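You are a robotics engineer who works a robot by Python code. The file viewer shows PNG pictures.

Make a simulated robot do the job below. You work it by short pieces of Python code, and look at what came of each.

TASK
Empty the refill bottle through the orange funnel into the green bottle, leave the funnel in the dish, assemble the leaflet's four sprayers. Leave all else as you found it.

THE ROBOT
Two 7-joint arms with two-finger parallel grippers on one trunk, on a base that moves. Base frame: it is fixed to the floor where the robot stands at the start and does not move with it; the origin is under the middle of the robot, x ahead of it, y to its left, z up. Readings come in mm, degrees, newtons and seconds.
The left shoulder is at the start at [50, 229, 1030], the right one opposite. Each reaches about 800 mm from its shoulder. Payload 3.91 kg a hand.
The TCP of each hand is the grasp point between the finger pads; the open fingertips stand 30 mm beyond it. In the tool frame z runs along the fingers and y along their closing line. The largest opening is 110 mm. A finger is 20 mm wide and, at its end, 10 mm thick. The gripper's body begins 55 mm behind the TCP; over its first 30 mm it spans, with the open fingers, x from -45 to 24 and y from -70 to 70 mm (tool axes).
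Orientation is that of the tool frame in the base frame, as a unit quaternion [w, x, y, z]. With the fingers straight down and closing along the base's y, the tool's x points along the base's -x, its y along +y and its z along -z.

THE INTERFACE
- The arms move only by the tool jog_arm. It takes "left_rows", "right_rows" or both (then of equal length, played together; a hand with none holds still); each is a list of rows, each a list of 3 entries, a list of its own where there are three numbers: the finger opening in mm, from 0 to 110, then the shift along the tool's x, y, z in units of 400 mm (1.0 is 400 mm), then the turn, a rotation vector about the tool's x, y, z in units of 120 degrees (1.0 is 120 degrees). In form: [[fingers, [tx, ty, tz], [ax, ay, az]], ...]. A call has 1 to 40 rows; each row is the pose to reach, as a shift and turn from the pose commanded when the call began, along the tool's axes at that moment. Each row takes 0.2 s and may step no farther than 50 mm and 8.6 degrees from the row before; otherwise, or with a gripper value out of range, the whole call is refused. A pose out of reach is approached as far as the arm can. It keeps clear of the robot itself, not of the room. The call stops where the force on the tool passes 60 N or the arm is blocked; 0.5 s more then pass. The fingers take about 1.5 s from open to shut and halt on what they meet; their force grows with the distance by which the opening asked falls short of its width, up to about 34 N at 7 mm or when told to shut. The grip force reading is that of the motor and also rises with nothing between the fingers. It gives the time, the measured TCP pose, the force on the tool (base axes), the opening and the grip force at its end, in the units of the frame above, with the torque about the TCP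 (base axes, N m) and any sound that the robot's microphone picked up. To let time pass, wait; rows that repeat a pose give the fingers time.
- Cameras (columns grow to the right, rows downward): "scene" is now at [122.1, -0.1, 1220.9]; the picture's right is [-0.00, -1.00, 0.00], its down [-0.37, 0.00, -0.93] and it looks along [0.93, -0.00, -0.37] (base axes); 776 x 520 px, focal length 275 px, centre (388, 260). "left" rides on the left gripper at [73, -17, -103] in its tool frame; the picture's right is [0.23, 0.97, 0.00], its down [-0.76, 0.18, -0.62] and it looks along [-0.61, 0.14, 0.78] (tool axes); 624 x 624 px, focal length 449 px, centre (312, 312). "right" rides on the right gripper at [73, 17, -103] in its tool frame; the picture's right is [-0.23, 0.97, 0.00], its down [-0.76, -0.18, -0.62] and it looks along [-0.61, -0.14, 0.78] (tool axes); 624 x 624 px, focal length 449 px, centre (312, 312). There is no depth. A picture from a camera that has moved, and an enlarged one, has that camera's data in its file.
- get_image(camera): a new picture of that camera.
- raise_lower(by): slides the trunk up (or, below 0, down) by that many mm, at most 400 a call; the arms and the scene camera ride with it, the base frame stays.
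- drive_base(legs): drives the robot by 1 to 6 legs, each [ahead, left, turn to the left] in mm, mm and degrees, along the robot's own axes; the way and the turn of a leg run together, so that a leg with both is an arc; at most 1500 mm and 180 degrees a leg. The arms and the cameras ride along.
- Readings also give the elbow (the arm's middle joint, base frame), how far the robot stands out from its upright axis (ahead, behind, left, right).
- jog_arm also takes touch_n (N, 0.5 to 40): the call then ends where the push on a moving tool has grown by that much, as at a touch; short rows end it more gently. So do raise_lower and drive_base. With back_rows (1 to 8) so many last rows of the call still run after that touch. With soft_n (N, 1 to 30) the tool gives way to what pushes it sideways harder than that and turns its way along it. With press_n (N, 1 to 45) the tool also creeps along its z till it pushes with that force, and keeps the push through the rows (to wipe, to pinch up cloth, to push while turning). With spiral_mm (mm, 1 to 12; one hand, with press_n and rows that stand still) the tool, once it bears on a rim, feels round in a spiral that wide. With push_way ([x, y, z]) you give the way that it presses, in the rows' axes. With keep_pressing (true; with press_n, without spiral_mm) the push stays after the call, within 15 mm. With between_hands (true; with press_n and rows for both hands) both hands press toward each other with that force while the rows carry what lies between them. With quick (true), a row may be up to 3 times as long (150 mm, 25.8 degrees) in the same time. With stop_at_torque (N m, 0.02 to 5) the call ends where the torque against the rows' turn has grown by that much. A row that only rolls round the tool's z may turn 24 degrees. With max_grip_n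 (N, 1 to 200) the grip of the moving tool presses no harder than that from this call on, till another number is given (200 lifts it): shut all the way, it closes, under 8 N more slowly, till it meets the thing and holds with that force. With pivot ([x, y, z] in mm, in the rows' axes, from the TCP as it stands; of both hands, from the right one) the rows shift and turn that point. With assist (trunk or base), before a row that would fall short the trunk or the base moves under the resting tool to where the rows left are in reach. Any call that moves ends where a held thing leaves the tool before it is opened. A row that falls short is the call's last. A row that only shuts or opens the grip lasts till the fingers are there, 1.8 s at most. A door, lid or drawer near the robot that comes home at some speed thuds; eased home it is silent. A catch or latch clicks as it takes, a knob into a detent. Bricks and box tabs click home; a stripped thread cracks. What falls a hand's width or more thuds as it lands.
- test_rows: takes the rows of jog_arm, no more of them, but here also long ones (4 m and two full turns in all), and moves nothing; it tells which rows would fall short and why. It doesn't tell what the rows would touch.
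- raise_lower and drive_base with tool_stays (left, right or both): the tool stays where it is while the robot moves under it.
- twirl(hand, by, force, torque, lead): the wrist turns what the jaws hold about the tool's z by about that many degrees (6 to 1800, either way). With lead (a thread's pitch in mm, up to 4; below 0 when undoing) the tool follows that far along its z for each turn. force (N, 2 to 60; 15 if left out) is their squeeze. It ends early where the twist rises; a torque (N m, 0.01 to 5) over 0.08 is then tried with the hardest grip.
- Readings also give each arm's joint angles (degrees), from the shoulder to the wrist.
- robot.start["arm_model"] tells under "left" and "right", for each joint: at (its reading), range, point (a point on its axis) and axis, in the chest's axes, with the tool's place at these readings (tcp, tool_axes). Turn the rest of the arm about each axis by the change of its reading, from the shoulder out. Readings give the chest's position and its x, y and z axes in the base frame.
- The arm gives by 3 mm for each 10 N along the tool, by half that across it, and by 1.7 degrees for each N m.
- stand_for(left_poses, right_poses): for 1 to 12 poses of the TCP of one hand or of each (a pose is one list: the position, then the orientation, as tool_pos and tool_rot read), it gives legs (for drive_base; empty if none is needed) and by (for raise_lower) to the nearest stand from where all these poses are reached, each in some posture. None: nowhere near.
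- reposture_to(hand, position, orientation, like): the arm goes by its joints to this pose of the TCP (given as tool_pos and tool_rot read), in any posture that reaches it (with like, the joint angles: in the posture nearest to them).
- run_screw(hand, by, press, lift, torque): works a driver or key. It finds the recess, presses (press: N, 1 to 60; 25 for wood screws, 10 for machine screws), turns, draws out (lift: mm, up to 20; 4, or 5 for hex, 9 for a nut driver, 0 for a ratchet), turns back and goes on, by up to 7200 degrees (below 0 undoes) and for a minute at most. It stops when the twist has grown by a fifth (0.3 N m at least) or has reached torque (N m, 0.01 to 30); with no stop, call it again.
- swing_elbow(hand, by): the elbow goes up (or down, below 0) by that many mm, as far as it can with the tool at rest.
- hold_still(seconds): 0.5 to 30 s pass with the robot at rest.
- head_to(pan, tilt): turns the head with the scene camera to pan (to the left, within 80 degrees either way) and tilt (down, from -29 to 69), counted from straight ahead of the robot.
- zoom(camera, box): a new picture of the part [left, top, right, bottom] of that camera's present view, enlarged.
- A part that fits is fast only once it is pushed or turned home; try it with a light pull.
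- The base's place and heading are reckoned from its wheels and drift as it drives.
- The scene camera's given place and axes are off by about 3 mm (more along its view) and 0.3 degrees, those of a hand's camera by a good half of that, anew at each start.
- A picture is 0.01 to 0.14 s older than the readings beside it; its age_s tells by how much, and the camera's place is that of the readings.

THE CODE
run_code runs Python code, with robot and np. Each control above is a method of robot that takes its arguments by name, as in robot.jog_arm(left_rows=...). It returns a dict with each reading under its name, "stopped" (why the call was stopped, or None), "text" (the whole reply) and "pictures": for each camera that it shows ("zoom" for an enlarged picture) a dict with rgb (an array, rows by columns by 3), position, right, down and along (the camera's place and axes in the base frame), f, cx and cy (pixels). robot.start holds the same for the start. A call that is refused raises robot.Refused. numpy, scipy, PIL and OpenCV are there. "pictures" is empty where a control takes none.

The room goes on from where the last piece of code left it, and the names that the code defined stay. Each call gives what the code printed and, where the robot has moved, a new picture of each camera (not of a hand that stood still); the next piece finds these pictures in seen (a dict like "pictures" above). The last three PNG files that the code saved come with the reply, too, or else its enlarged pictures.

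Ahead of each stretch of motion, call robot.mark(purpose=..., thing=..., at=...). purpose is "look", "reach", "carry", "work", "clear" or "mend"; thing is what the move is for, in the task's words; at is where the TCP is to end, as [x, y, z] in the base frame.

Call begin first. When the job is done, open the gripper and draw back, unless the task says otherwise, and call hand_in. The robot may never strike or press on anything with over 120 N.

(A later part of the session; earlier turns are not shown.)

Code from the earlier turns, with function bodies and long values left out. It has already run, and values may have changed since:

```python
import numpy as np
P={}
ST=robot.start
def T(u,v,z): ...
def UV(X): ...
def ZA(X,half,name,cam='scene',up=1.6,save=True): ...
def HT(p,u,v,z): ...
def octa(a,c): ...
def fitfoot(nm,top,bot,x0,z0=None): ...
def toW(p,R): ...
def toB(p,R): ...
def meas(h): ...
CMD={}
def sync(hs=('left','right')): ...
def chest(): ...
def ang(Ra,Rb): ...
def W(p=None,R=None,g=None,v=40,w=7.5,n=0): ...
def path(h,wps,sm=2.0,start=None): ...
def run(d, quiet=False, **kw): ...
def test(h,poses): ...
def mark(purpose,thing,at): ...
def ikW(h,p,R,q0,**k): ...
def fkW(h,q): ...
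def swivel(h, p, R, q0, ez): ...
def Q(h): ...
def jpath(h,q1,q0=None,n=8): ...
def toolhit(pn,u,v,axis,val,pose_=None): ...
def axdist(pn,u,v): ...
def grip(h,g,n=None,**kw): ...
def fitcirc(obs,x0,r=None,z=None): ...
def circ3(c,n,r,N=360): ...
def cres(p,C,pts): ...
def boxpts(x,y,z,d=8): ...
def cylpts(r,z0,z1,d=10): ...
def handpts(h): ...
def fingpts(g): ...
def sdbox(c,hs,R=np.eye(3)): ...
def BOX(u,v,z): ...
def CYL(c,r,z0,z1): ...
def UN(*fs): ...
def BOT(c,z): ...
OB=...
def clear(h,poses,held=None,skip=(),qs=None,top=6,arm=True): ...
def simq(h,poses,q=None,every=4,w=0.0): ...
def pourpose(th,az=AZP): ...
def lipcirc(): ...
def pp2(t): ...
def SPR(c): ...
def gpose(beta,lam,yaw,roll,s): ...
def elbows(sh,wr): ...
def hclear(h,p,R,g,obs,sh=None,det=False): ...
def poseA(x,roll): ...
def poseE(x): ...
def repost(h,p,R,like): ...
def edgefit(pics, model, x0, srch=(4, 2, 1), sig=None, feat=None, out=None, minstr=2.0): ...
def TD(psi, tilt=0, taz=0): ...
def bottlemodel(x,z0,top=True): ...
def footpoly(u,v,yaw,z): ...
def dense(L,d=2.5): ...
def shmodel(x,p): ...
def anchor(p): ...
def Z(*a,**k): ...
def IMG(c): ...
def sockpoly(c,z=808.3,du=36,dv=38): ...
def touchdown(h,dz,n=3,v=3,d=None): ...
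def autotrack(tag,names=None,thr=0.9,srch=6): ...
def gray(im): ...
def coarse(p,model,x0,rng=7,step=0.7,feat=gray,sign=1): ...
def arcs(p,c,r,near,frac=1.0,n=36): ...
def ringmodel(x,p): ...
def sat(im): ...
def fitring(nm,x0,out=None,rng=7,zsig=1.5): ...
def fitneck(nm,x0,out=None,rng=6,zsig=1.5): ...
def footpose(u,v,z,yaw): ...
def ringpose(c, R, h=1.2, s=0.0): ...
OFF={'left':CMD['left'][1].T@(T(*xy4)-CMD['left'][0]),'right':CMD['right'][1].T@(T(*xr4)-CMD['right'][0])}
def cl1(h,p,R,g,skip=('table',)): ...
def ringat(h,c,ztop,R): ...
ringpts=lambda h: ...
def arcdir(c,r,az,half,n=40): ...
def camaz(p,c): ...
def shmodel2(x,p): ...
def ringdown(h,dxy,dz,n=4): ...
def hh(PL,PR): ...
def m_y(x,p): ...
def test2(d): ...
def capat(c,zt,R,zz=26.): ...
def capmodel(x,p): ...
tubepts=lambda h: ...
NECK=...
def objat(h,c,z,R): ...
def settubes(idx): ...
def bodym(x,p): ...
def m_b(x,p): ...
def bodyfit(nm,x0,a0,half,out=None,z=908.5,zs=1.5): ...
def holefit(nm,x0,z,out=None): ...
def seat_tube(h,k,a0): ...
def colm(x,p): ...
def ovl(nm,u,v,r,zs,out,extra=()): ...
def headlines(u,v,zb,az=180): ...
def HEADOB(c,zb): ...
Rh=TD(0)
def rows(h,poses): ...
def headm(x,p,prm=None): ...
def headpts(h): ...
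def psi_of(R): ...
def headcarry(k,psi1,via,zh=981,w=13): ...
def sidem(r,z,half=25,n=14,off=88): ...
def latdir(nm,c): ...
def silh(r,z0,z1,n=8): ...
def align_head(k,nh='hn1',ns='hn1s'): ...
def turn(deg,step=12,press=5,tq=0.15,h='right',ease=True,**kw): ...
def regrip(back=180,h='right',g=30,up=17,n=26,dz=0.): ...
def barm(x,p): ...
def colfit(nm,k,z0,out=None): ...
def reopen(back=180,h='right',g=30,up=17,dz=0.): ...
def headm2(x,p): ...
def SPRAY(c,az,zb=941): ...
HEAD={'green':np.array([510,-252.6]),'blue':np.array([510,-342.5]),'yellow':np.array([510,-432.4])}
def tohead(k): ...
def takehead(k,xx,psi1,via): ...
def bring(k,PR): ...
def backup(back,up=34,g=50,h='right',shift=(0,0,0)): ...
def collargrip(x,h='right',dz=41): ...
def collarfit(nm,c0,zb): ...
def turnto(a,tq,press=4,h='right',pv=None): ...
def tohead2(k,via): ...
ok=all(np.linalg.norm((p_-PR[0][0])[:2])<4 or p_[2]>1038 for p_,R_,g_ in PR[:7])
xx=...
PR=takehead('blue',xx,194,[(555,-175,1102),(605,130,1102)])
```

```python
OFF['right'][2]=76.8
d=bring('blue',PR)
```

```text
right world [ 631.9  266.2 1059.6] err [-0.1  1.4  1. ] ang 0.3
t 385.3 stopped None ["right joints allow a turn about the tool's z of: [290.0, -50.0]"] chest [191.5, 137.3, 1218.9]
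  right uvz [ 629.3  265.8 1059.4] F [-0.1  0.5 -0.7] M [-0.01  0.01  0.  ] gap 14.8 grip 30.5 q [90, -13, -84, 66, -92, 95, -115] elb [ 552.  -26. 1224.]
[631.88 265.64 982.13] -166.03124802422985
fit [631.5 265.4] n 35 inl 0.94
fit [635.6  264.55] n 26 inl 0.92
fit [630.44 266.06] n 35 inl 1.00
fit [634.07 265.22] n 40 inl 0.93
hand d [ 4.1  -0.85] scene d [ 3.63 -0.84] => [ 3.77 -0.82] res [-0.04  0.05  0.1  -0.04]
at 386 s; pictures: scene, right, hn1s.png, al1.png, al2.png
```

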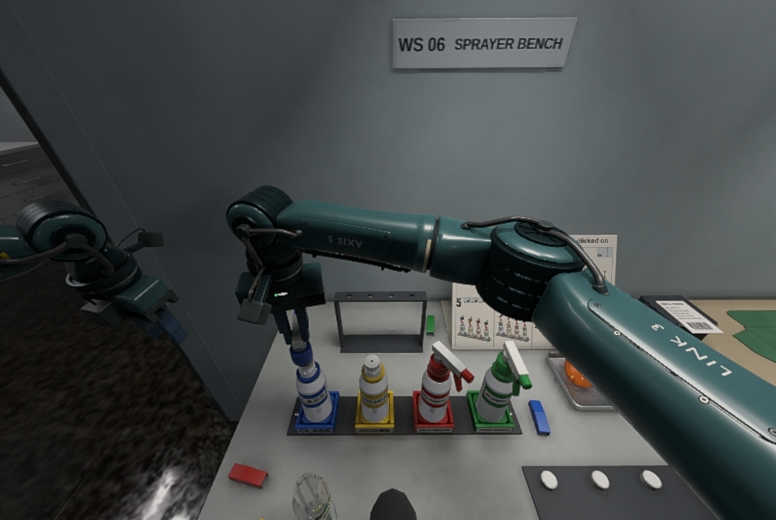

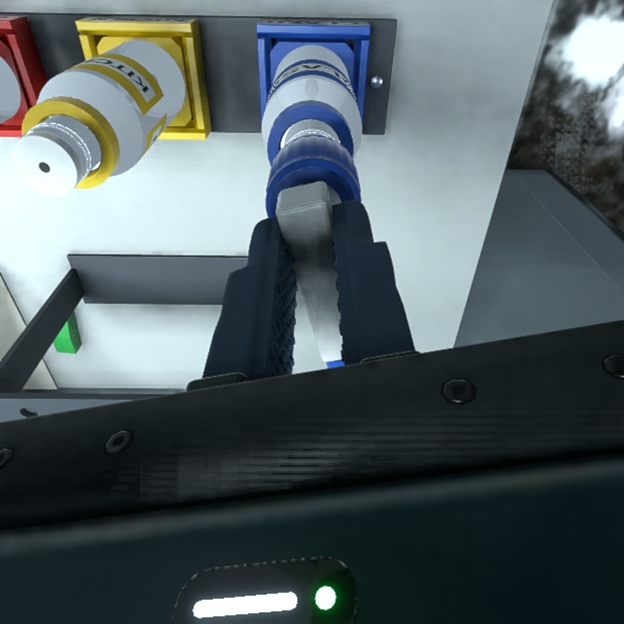

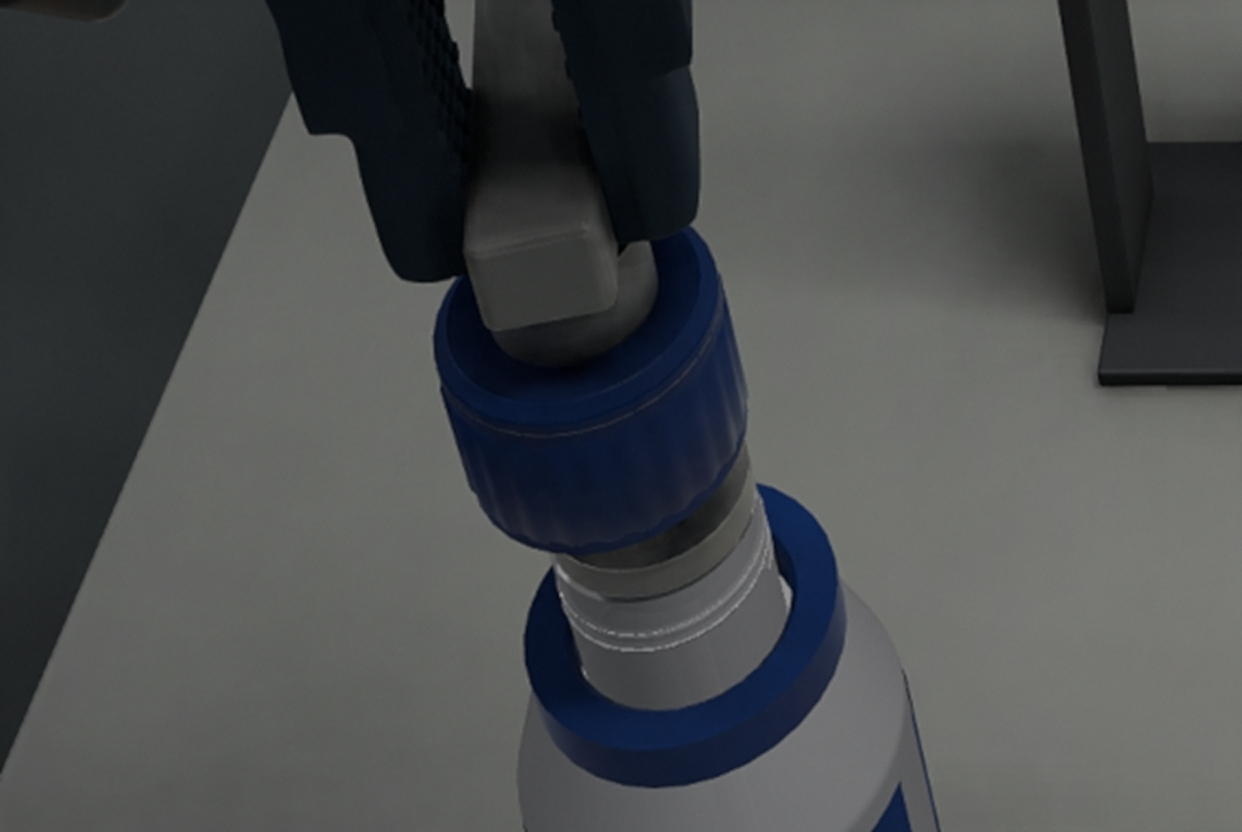

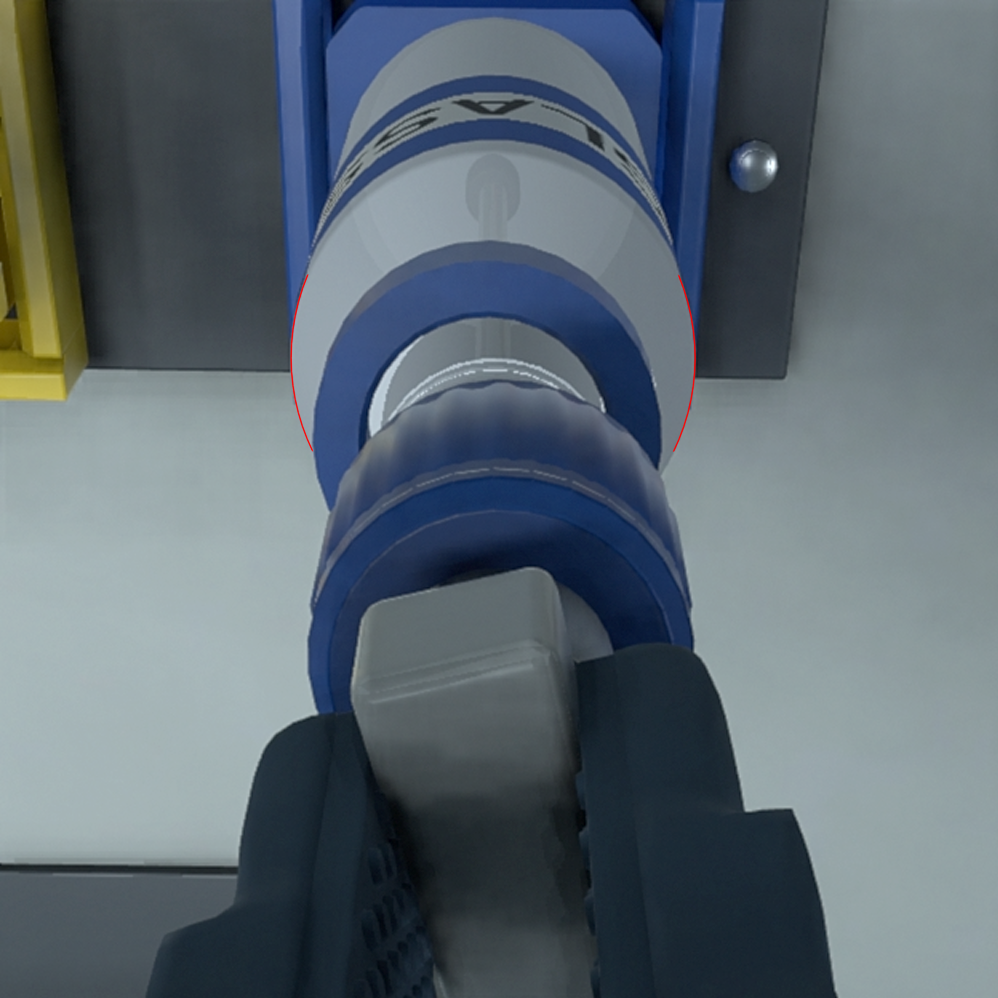

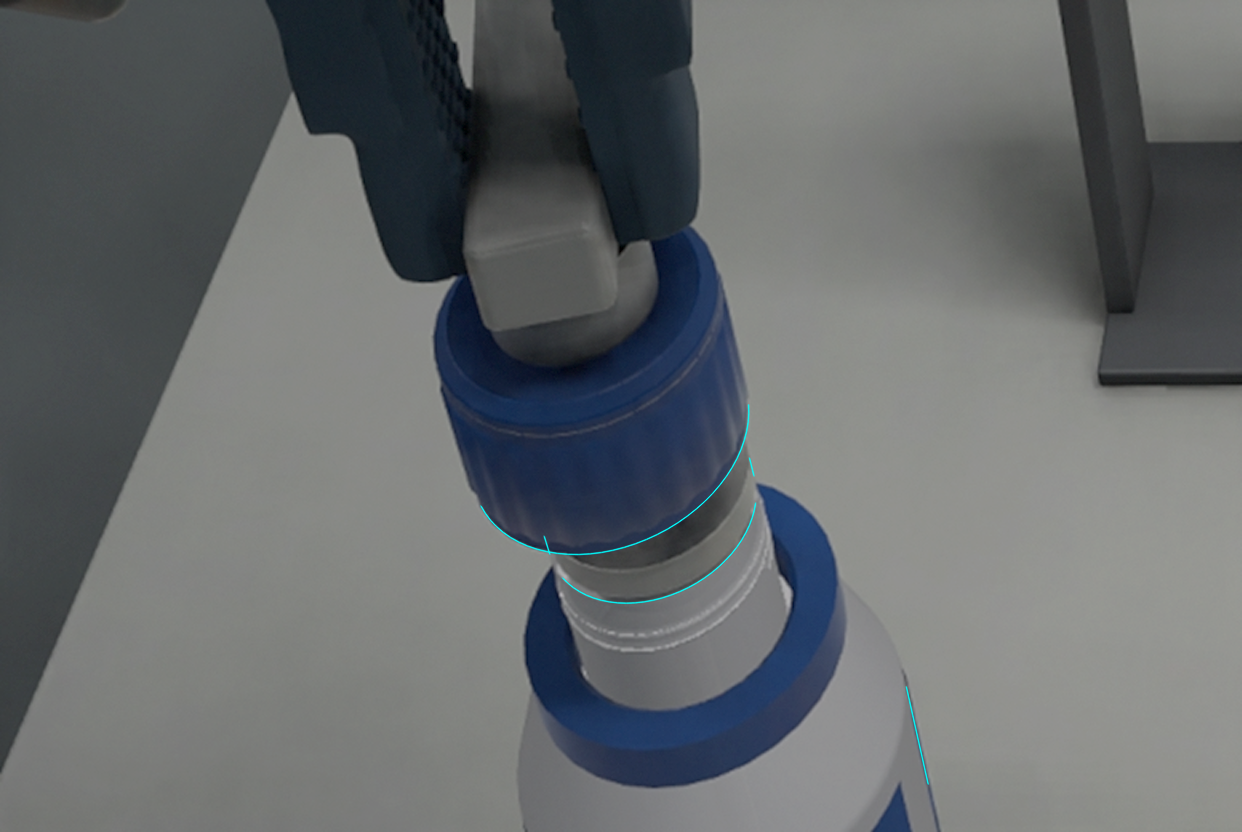

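```python
def seat(k,d):
    pr,Rr=meas('right');dd=T(d[0],d[1],0);Rr=TD(psi_of(Rr))
    mark('carry',k+' head',pr+dd+[0,0,-35])
    r=run({'right':path('right',[W(pr+dd+[0,0,-7],R=Rr,v=4),W(pr+dd+[0,0,-41],v=3.5)],sm=1)},touch_n=4)
    print('collar',UV(CMD['right'][0]+CMD['right'][1]@OFF['right']),psi_of(CMD['right'][1]))
    ZA(T(*NECK[k],960),55,'g1','scene');return r
r=seat('blue',d)
```

```text
right world [ 634.3  265.3 1023.8] err [-1.3 -0.   5.2] ang 0.3
t 391.8 stopped stopped in row 13 (right hand): the force on the tool changed by as much as was asked; the commanded pose now lies on the row's line, as far along as the tool got ["right joints allow a turn about the tool's z of: [290.0, -50.0]", "stopped in row 13 (right hand): the force on the tool changed by as much as was asked; the commanded pose now lies on the row's line, as far along as the tool got"] chest [191.4, 137.3, 1218.8]
  right uvz [ 631.4  265.6 1023.9] F [-0.  -0.2  0.7] M [-0.05 -0.    0.02] gap 14.8 grip 30.3 q [87, -13, -87, 66, -94, 92, -115] elb [ 557.  -23. 1206.]
collar [634.49 265.73 947.03] -166.10416134439916
at 392 s; pictures: scene, right, g1.png
```

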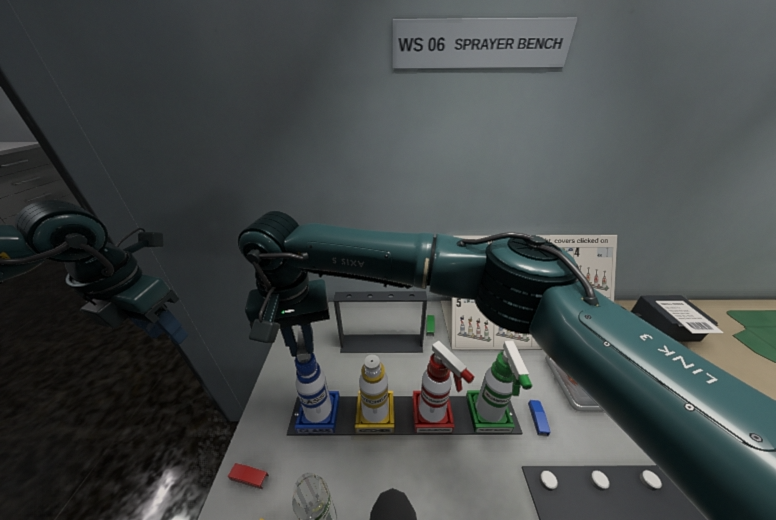

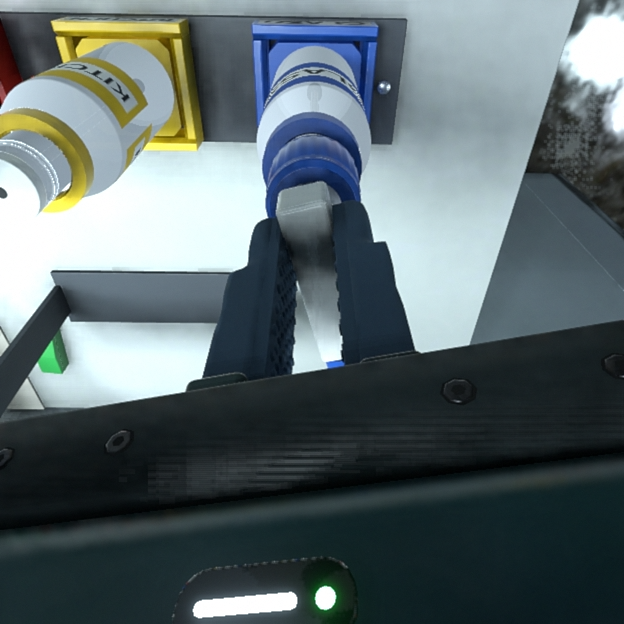

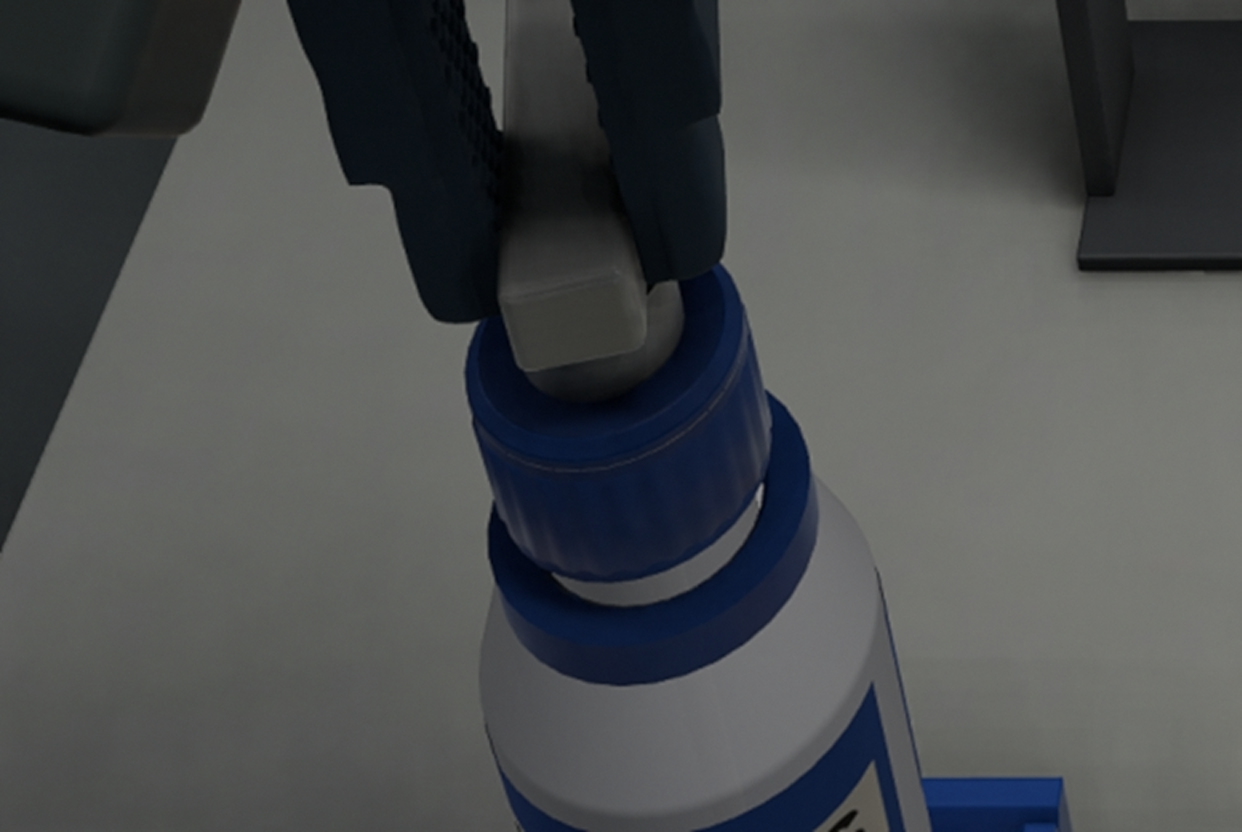

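```python
mark('work','blue head',CMD['right'][0]-[0,0,3])
r=turn(280,step=12,press=4,tq=0.15)
c=UV(CMD['right'][0]+CMD['right'][1]@OFF['right']);az=psi_of(CMD['right'][1])+180
an=np.linspace(0,-332,17)[1:]
print(robot.test_rows(right_rows=[[40,[0,0,-34/400],[0,0,0]]]+[[40,[0,0,-34/400],[0,0,float(a/120)]] for a in an]+[[40,[0,0,35/400],[0,0,-332/120]]])['text'][:400])
```

```text
psi -86.2 nozzle az 93.8 collar [634.06 266.47 944.59]
t 398.2 stopped None ["right joints allow a turn about the tool's z of: [10.0, -330.0]"] chest [191.2, 137.3, 1218.9]
  right uvz [ 632.5  266.  1021.2] F [0.  1.  3.6] M [ 0.16  0.1  -0.03] gap 14.8 grip 29.8 q [84, -13, -83, 65, -98, 94, 164] elb [ 549.  -26. 1191.]
[]
every row is in reach
at 398 s; pictures: scene, right
```

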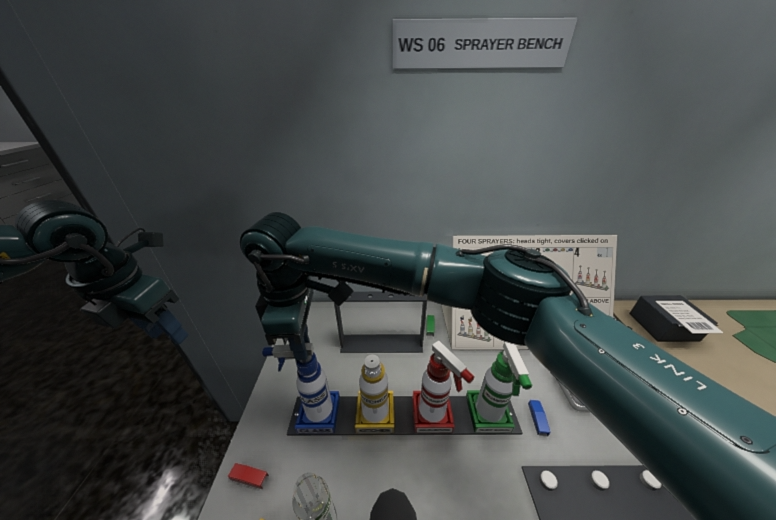

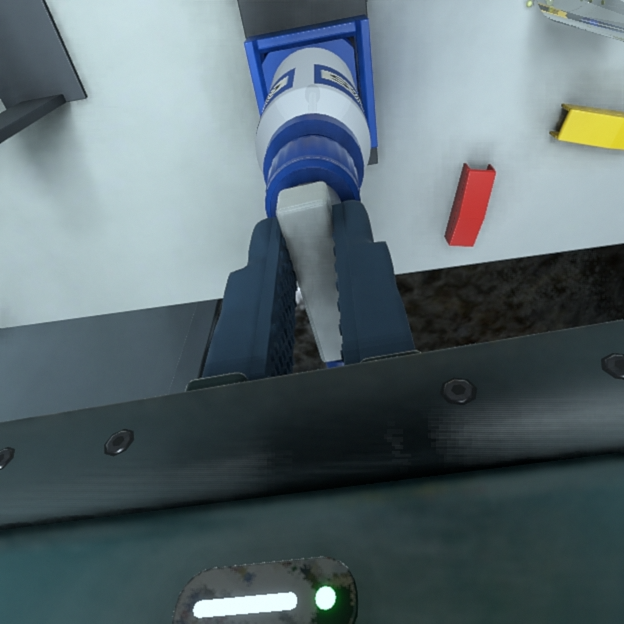

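```python
ZA(T(523.5,372,785),45,'rc_r1','right');ZA(T(432,325,785),45,'yc_r1','right')
mark('reach','blue head',T(c[0],c[1],985))
r=backup(332)
ZA(T(*NECK['blue'],975),65,'g3h','right',save=False)
x=edgefit([P['g3h']],headm2,[c[0],c[1],944.3,az],srch=(3,1.5,0.8,0.5),sig=[5,5,0.7,3],minstr=1,out=['al1']);print(x)
print(edgefit([P['g3h']],sidem(27.4,909),c[:2],srch=(2.5,1.0,0.6),minstr=1))
```

```text
psi -114.01767481904808 tilt 0.1145857916865286
t 406.2 stopped None ["right joints allow a turn about the tool's z of: [340.0, 0.0]"] chest [191.2, 135.8, 1216.4]
  right uvz [ 632.9  265.6 1054.1] F [-0.4  0.3 -0.3] M [ 0.02 -0.01 -0.02] gap 49.9 grip 0.0 q [91, -13, -86, 65, -90, 94, -168] elb [ 550.  -23. 1224.]
fit [634.89 266.58 944.09  94.04] n 55 inl 0.91
[634.89 266.58 944.09  94.04]
fit [634.73 266.49] n 25 inl 1.00
[634.73 266.49]
at 406 s; pictures: scene, right, rc_r1.png, yc_r1.png, al1.png
```

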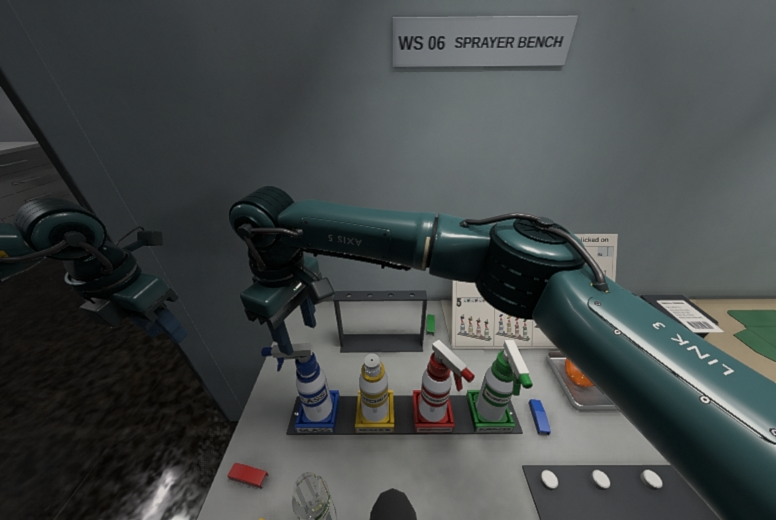

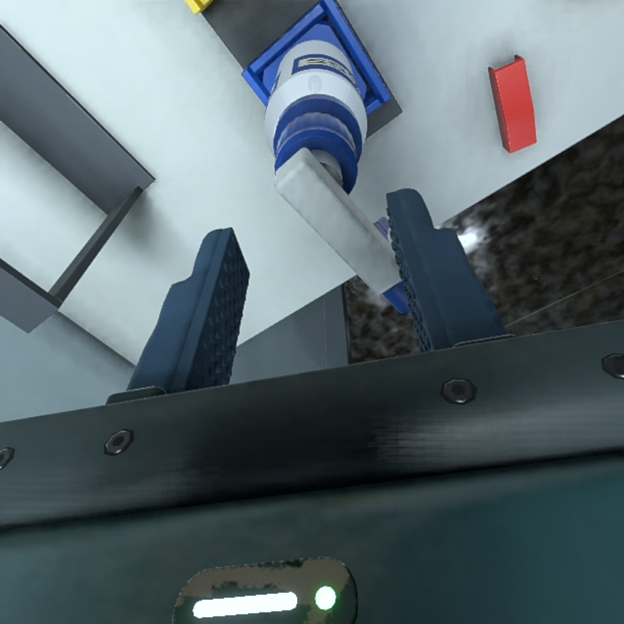

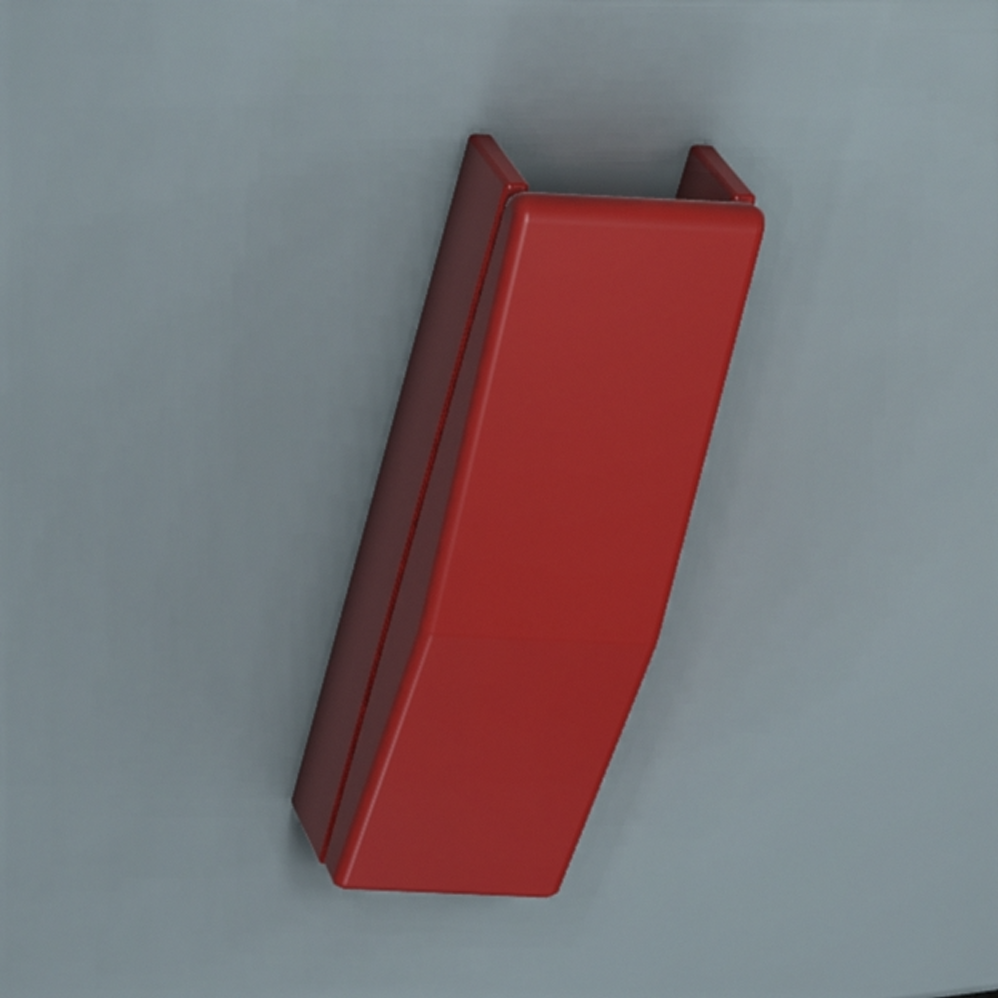

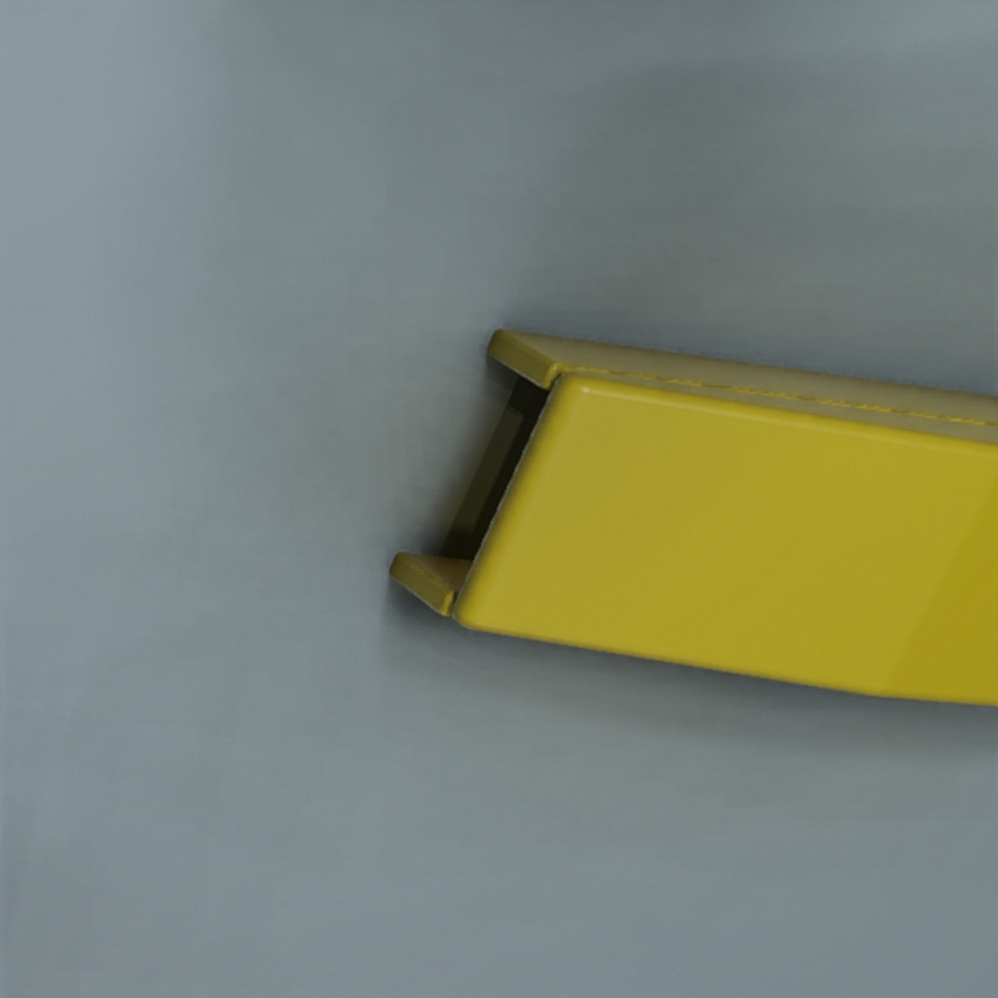

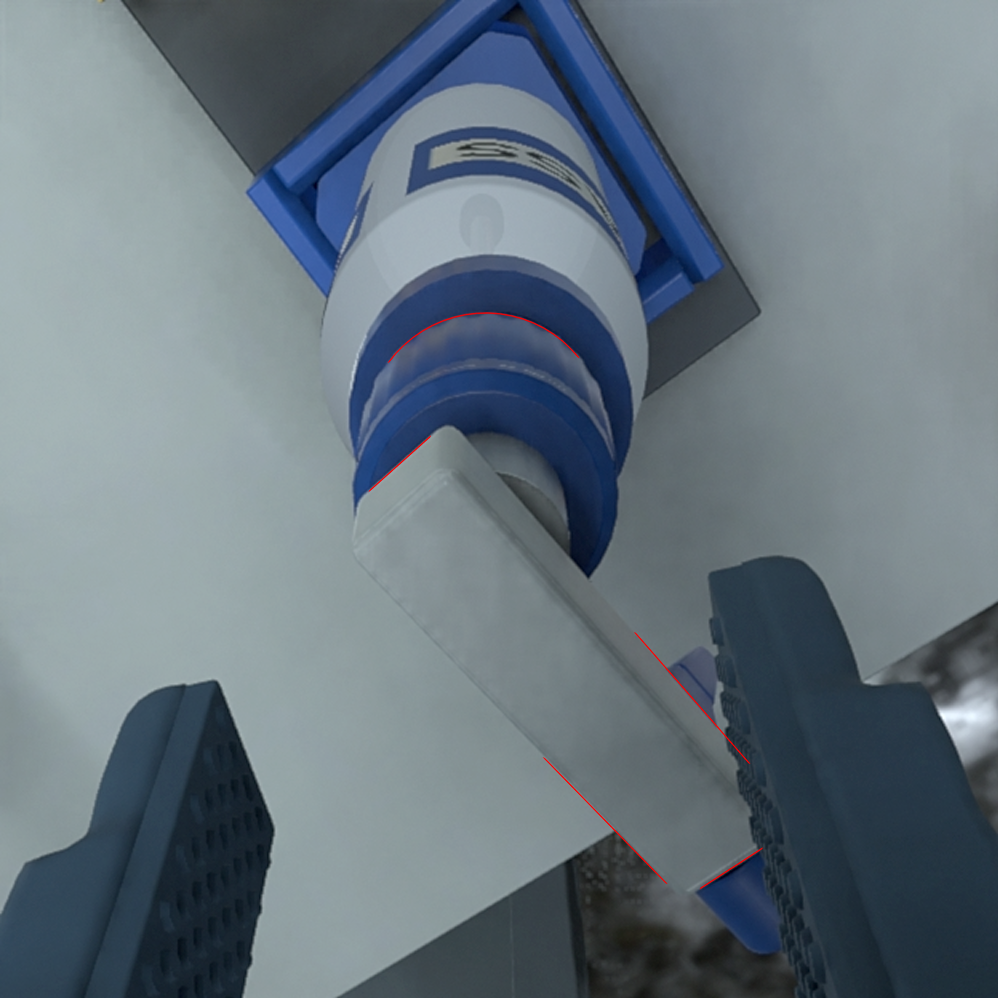

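```python
ZA(T(523.5,372,785),45,'rc_r2','right',save=False)
def finish(k,x,rest):
    r=collargrip(x)
    if r['stopped'] or not 33.5<ST['right_finger_gap']<35.5: return None
    ZA(T(*NECK[k],950),60,'g4h','right')
    o=collarfit('g4h',x[:2],x[2]);OFF['right']=o
    if np.linalg.norm(o[:2])>4.5: return None
    a1=rest-32;a=np.r_[6,np.linspace(18,a1,int(np.ceil((a1-18)/12))+1),np.arange(a1+4,rest+30,4)]
    mark('work',k+' head',CMD['right'][0]-[0,0,2])
    r=turnto(a,0.45,pv=o)
    ZA(T(*NECK[k],965),55,'g5','scene');return r
r=finish('blue',[634.6,266.4,944.2],274)
```

```text
right world [633.8 264.5 985.9] err [-0.8 -1.9  0.7] ang 0.2
t 412.5 stopped None ["right joints allow a turn about the tool's z of: [340.0, 0.0]"] chest [191.2, 135.7, 1216.4]
  right uvz [630.8 263.5 985.9] F [ 0.4 -0.2 -0.1] M [-0.01  0.03 -0.02] gap 45.9 grip 0.0 q [85, -13, -92, 65, -94, 88, -168] elb [ 554.  -25. 1188.]
right world [633.7 264.5 985.9] err [-0.6 -1.3  0.5] ang 0.1
t 413.8 stopped None ["right joints allow a turn about the tool's z of: [340.0, 0.0]"] chest [191.2, 135.8, 1216.4]
  right uvz [630.7 263.5 985.9] F [-0.7 -0.1  0. ] M [ 0.05 -0.01  0.03] gap 34.5 grip 33.9 q [85, -13, -92, 65, -94, 88, -168] elb [ 554.  -25. 1188.]
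fit [634.71 266.46] n 35 inl 1.00
fit [634.56 266.64] n 23 inl 1.00
axis in tool [-2.27  0.01 41.7 ]
turned 273.9 psi -27.9 collar [633.82 267.84 942.91]
t 421.8 stopped stopped in row 31 (right hand): the torque grew by the amount asked; the commanded pose is now the measured one ["right joints allow a turn about the tool's z of: [70.0, -270.0]", 'stopped in row 31 (right hand): the torque grew by the amount asked; the commanded pose is now the measured one'] chest [191.3, 135.8, 1216.3]
  right uvz [634.7 266.5 985.1] F [ 1.  -0.4 -0.1] M [-0.01 -0.05 -0.02] gap 34.5 grip 33.9 q [81, -14, -87, 64, -100, 91, 105] elb [ 548.  -21. 1171.]
['stopped in row 31 (right hand): the torque grew by the amount asked; the commanded pose is now the measured one']
at 422 s; pictures: scene, right, g4h.png, g5.png
```

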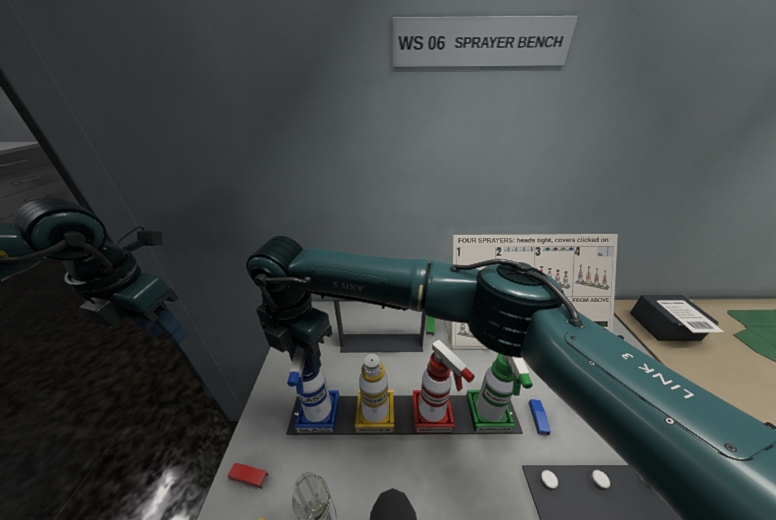

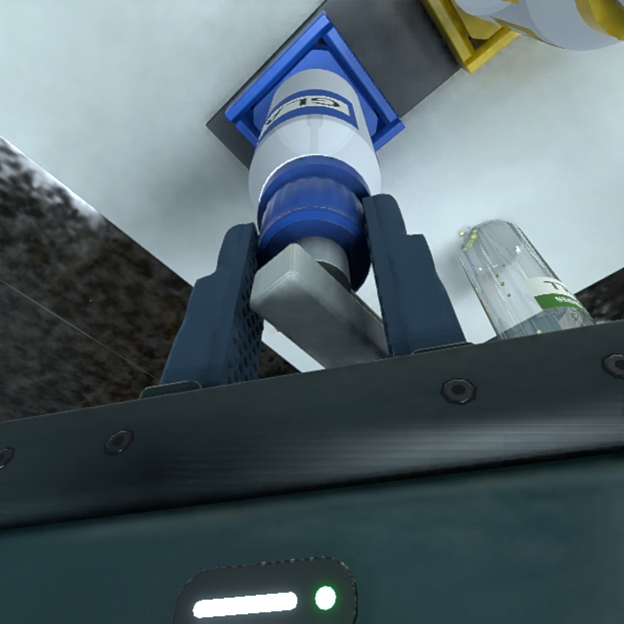

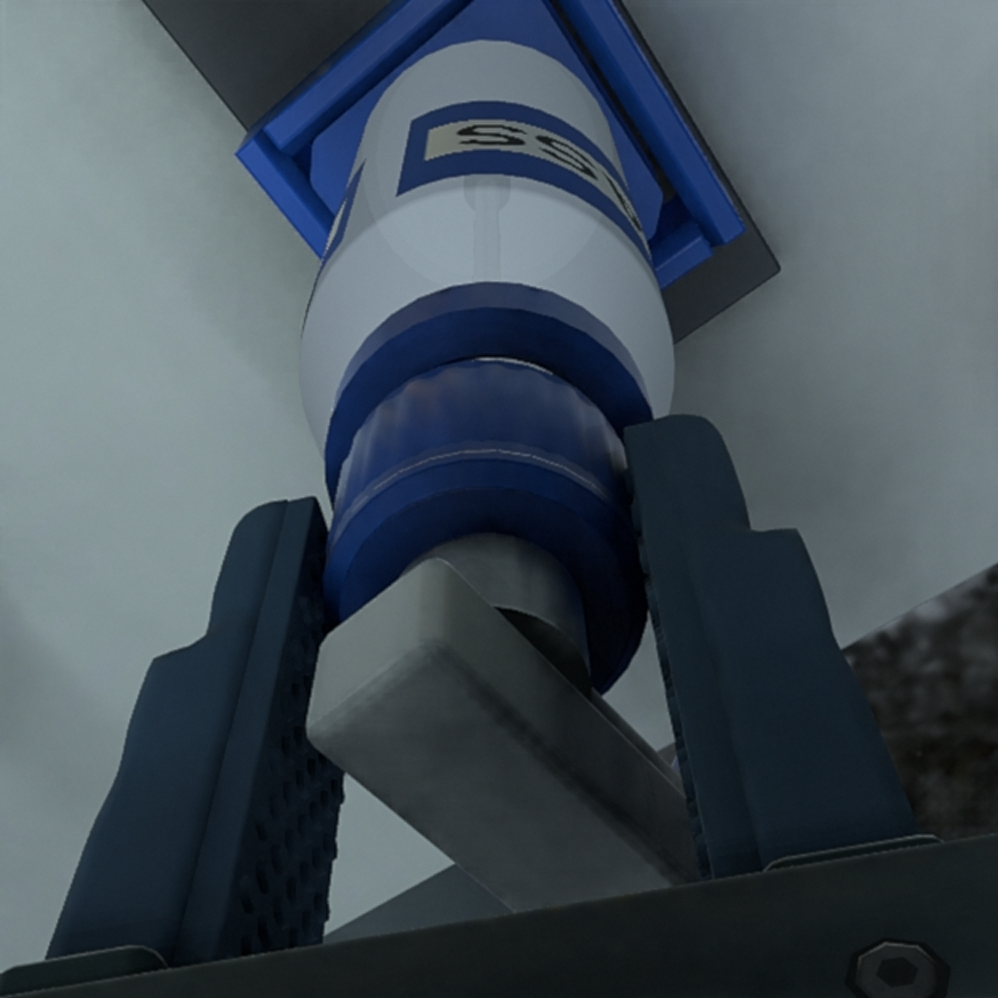

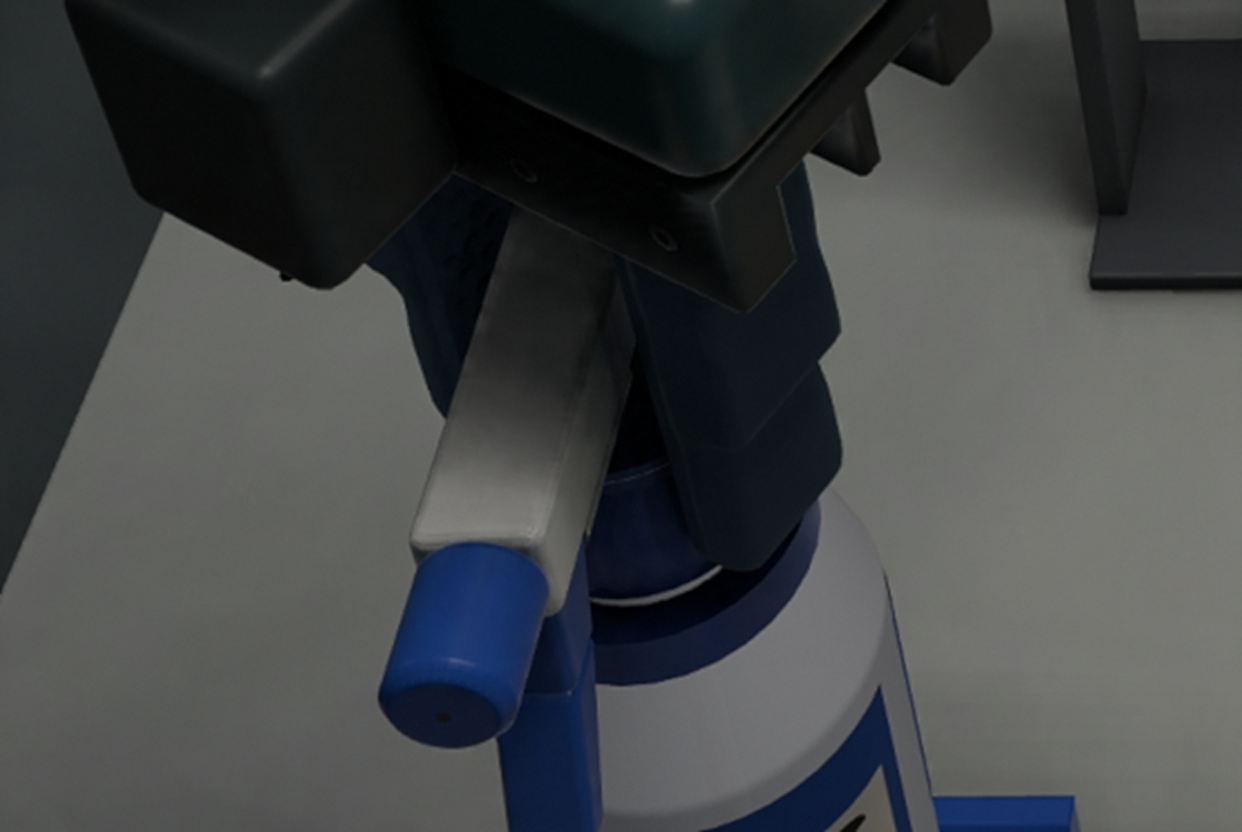

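```python
OB['blue']=SPRAY((634,266.5),-180)
mark('clear','blue head',CMD['right'][0]+[0,0,76])
grip('right',48)
pr,Rr=CMD['right'];k='yellow';ph=T(*HEAD[k],859)
PR=path('right',[W(pr+[0,0,12],v=12),W(pr+[0,0,80],v=30),W(T(560,20,1072),R=TD(-10),v=46),W(T(525,-350,1030),R=TD(0),v=46),W(T(512,HEAD[k][1]+5,955),R=Rh,v=40),W(ph+[-1,0,30],g=34,v=28)],sm=2.5)
print(len(PR));clear('right',PR[5:]);test('right',PR)
ok=all(np.linalg.norm((p_-PR[0][0])[:2])<4 or p_[2]>1040 for p_,R_,g_ in PR[:7]);print(ok)
if ok:
    mark('reach','yellow head',PR[-1][0])
    r=run({'right':PR})
    ZA(T(*HEAD[k]-[15,0],820),55,'hd1','right',save=False); xx=edgefit([P['hd1']],headm,[*HEAD[k],784,0],srch=(2.5,1.2,0.5),sig=[5,5,0.7,3],minstr=1,out=['al1'])
```

```text
right world [636.5 267.  984. ] err [ 0.5  0.  -0.6] ang 0.4
t 422.8 stopped None ["right joints allow a turn about the tool's z of: [70.0, -270.0]"] chest [191.2, 135.8, 1216.4]
  right uvz [634.8 266.5 985.2] F [-0.6  0.7 -0.2] M [-0.01  0.03 -0.02] gap 48.6 grip 0.1 q [81, -14, -86, 63, -100, 92, 104] elb [ 548.  -23. 1171.]
25
clear: [(18, 'fing-hyellow', 19), (28, 'fing-green', 8), (37, 'fing-red', 6), (41, 'fing-blue', 0), (71, 'fing-yellow', 0), (80, 'fing-table', 19)] q end [ 62.  96. -90.  98. -91.  62.   3.]
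test: every row is in reach
True
right world [ 511.7 -433.8  888.3] err [ 2.7 -1.5 -0.7] ang 0.6
t 429.0 stopped None ["right joints allow a turn about the tool's z of: [170.0, -170.0]"] chest [192.2, 136.5, 1215.6]
  right uvz [ 511.3 -434.5  888.7] F [-0.3 -1.   0.3] M [ 0.01 -0.04  0.02] gap 34.1 grip 0.0 q [61, 96, -90, 97, -91, 62, 1] elb [ 245. -423. 1218.]
fit [ 508.67 -433.75  783.96    0.04] n 71 inl 0.93
at 429 s; pictures: scene, right, al1.png
```

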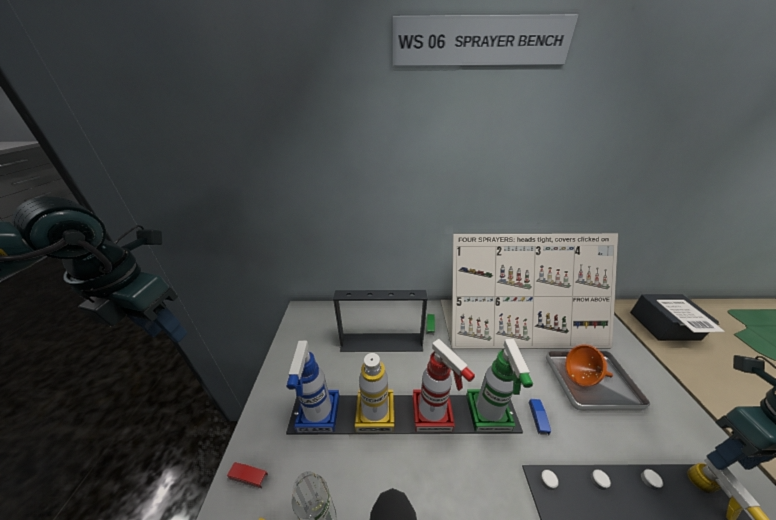

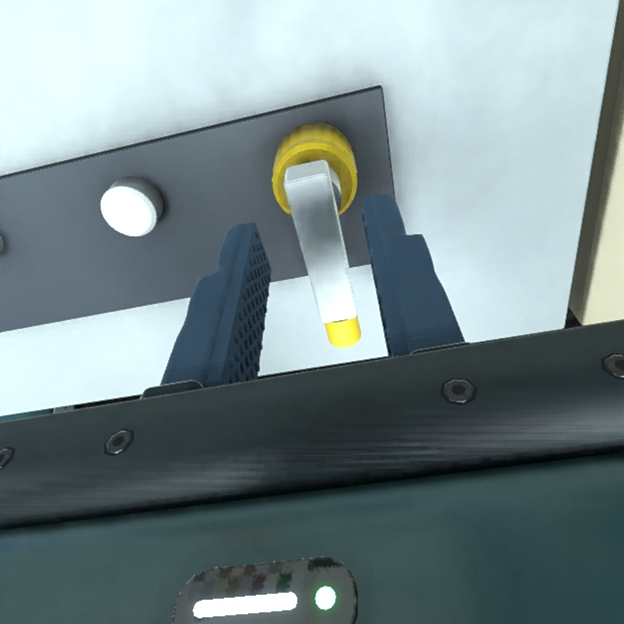

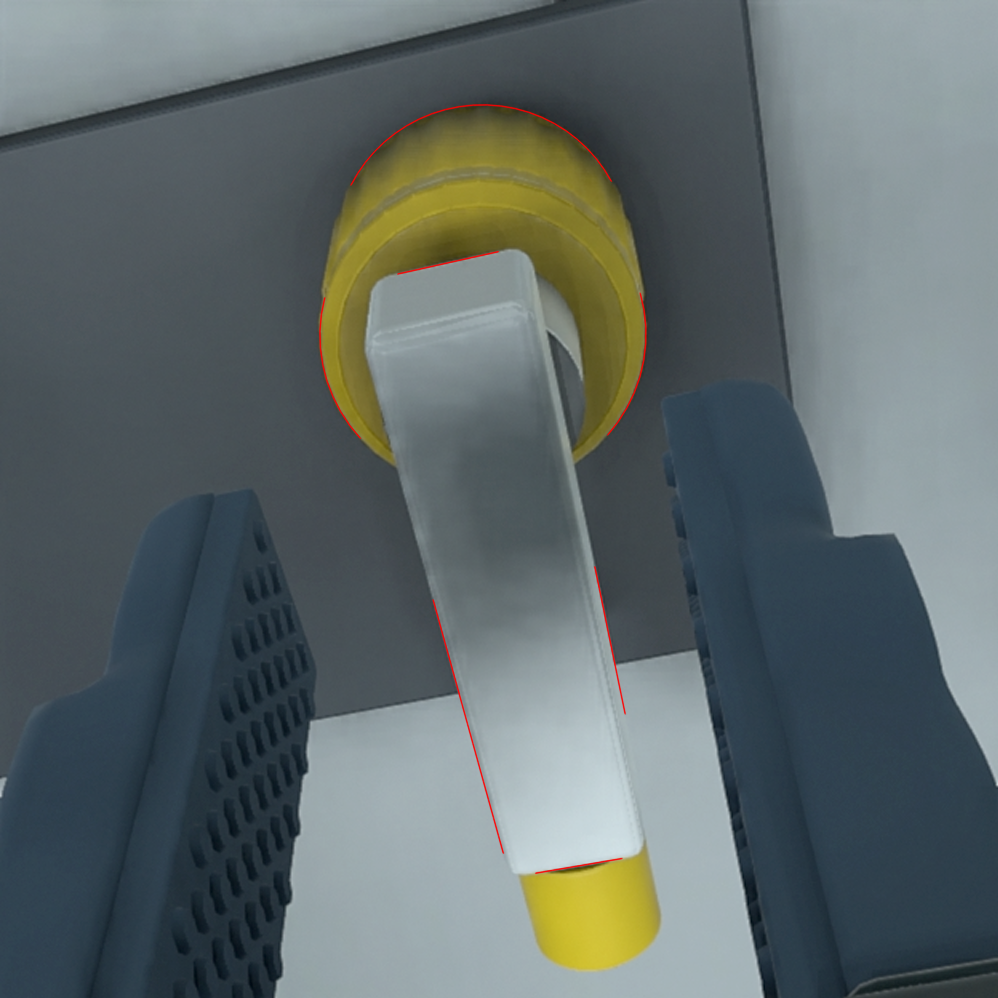

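```python
Z([490,292,620,350],'leaf2','scene')
NECK['yellow']=np.array(NECK['yellow'])+[2,0]
PR=takehead('yellow',xx,194,[(555,-190,1102),(612,85,1102)])
Z([530,292,620,350],'leaf3','scene');Z([450,292,540,350],'leaf4','scene')
```

```text
right world [ 510.3 -432.5  859.6] err [ 1.6  1.2 -0.4] ang 0.4
t 433.8 stopped None ["right joints allow a turn about the tool's z of: [170.0, -170.0]"] chest [192.1, 136.5, 1215.6]
  right uvz [ 510.7 -433.6  859.1] F [-0.   0.8 -0.1] M [-0.01 -0.01  0.01] gap 28.8 grip 0.1 q [59, 93, -92, 96, -92, 57, 3] elb [ 257. -426. 1214.]
fit [ 508.35 -433.59  784.03    0.54] n 64 inl 0.97
tcp-head [ 0.79  0.21 75.82]
right world [ 510.2 -432.5  859.7] err [ 1.1  0.9 -0.1] ang 0.3
t 435.9 stopped None ["right joints allow a turn about the tool's z of: [170.0, -170.0]"] chest [192.2, 136.5, 1215.6]
  right uvz [ 510.7 -433.6  859.2] F [ 0.2 -0.1 -0.7] M [ 0.    0.01 -0.01] gap 15.0 grip 30.0 q [59, 93, -92, 96, -92, 57, 3] elb [ 257. -426. 1214.]
fit [ 508.79 -433.25  784.74    0.07] n 61 inl 0.90
[-0.58 -0.03 75.08]
25
clear: [(14, 'held-yellow', 24), (28, 'held-green', 15), (28, 'held-red', 18), (59, 'fing-yellow', 24), (73, 'fing-green', 15), (73, 'fing-red', 17)] q end [  83.    9.  -77.   91.  -96.  102. -113.]
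test: every row is in reach
at 438 s; pictures: scene, right, hd3.png, leaf3.png, leaf4.png
```

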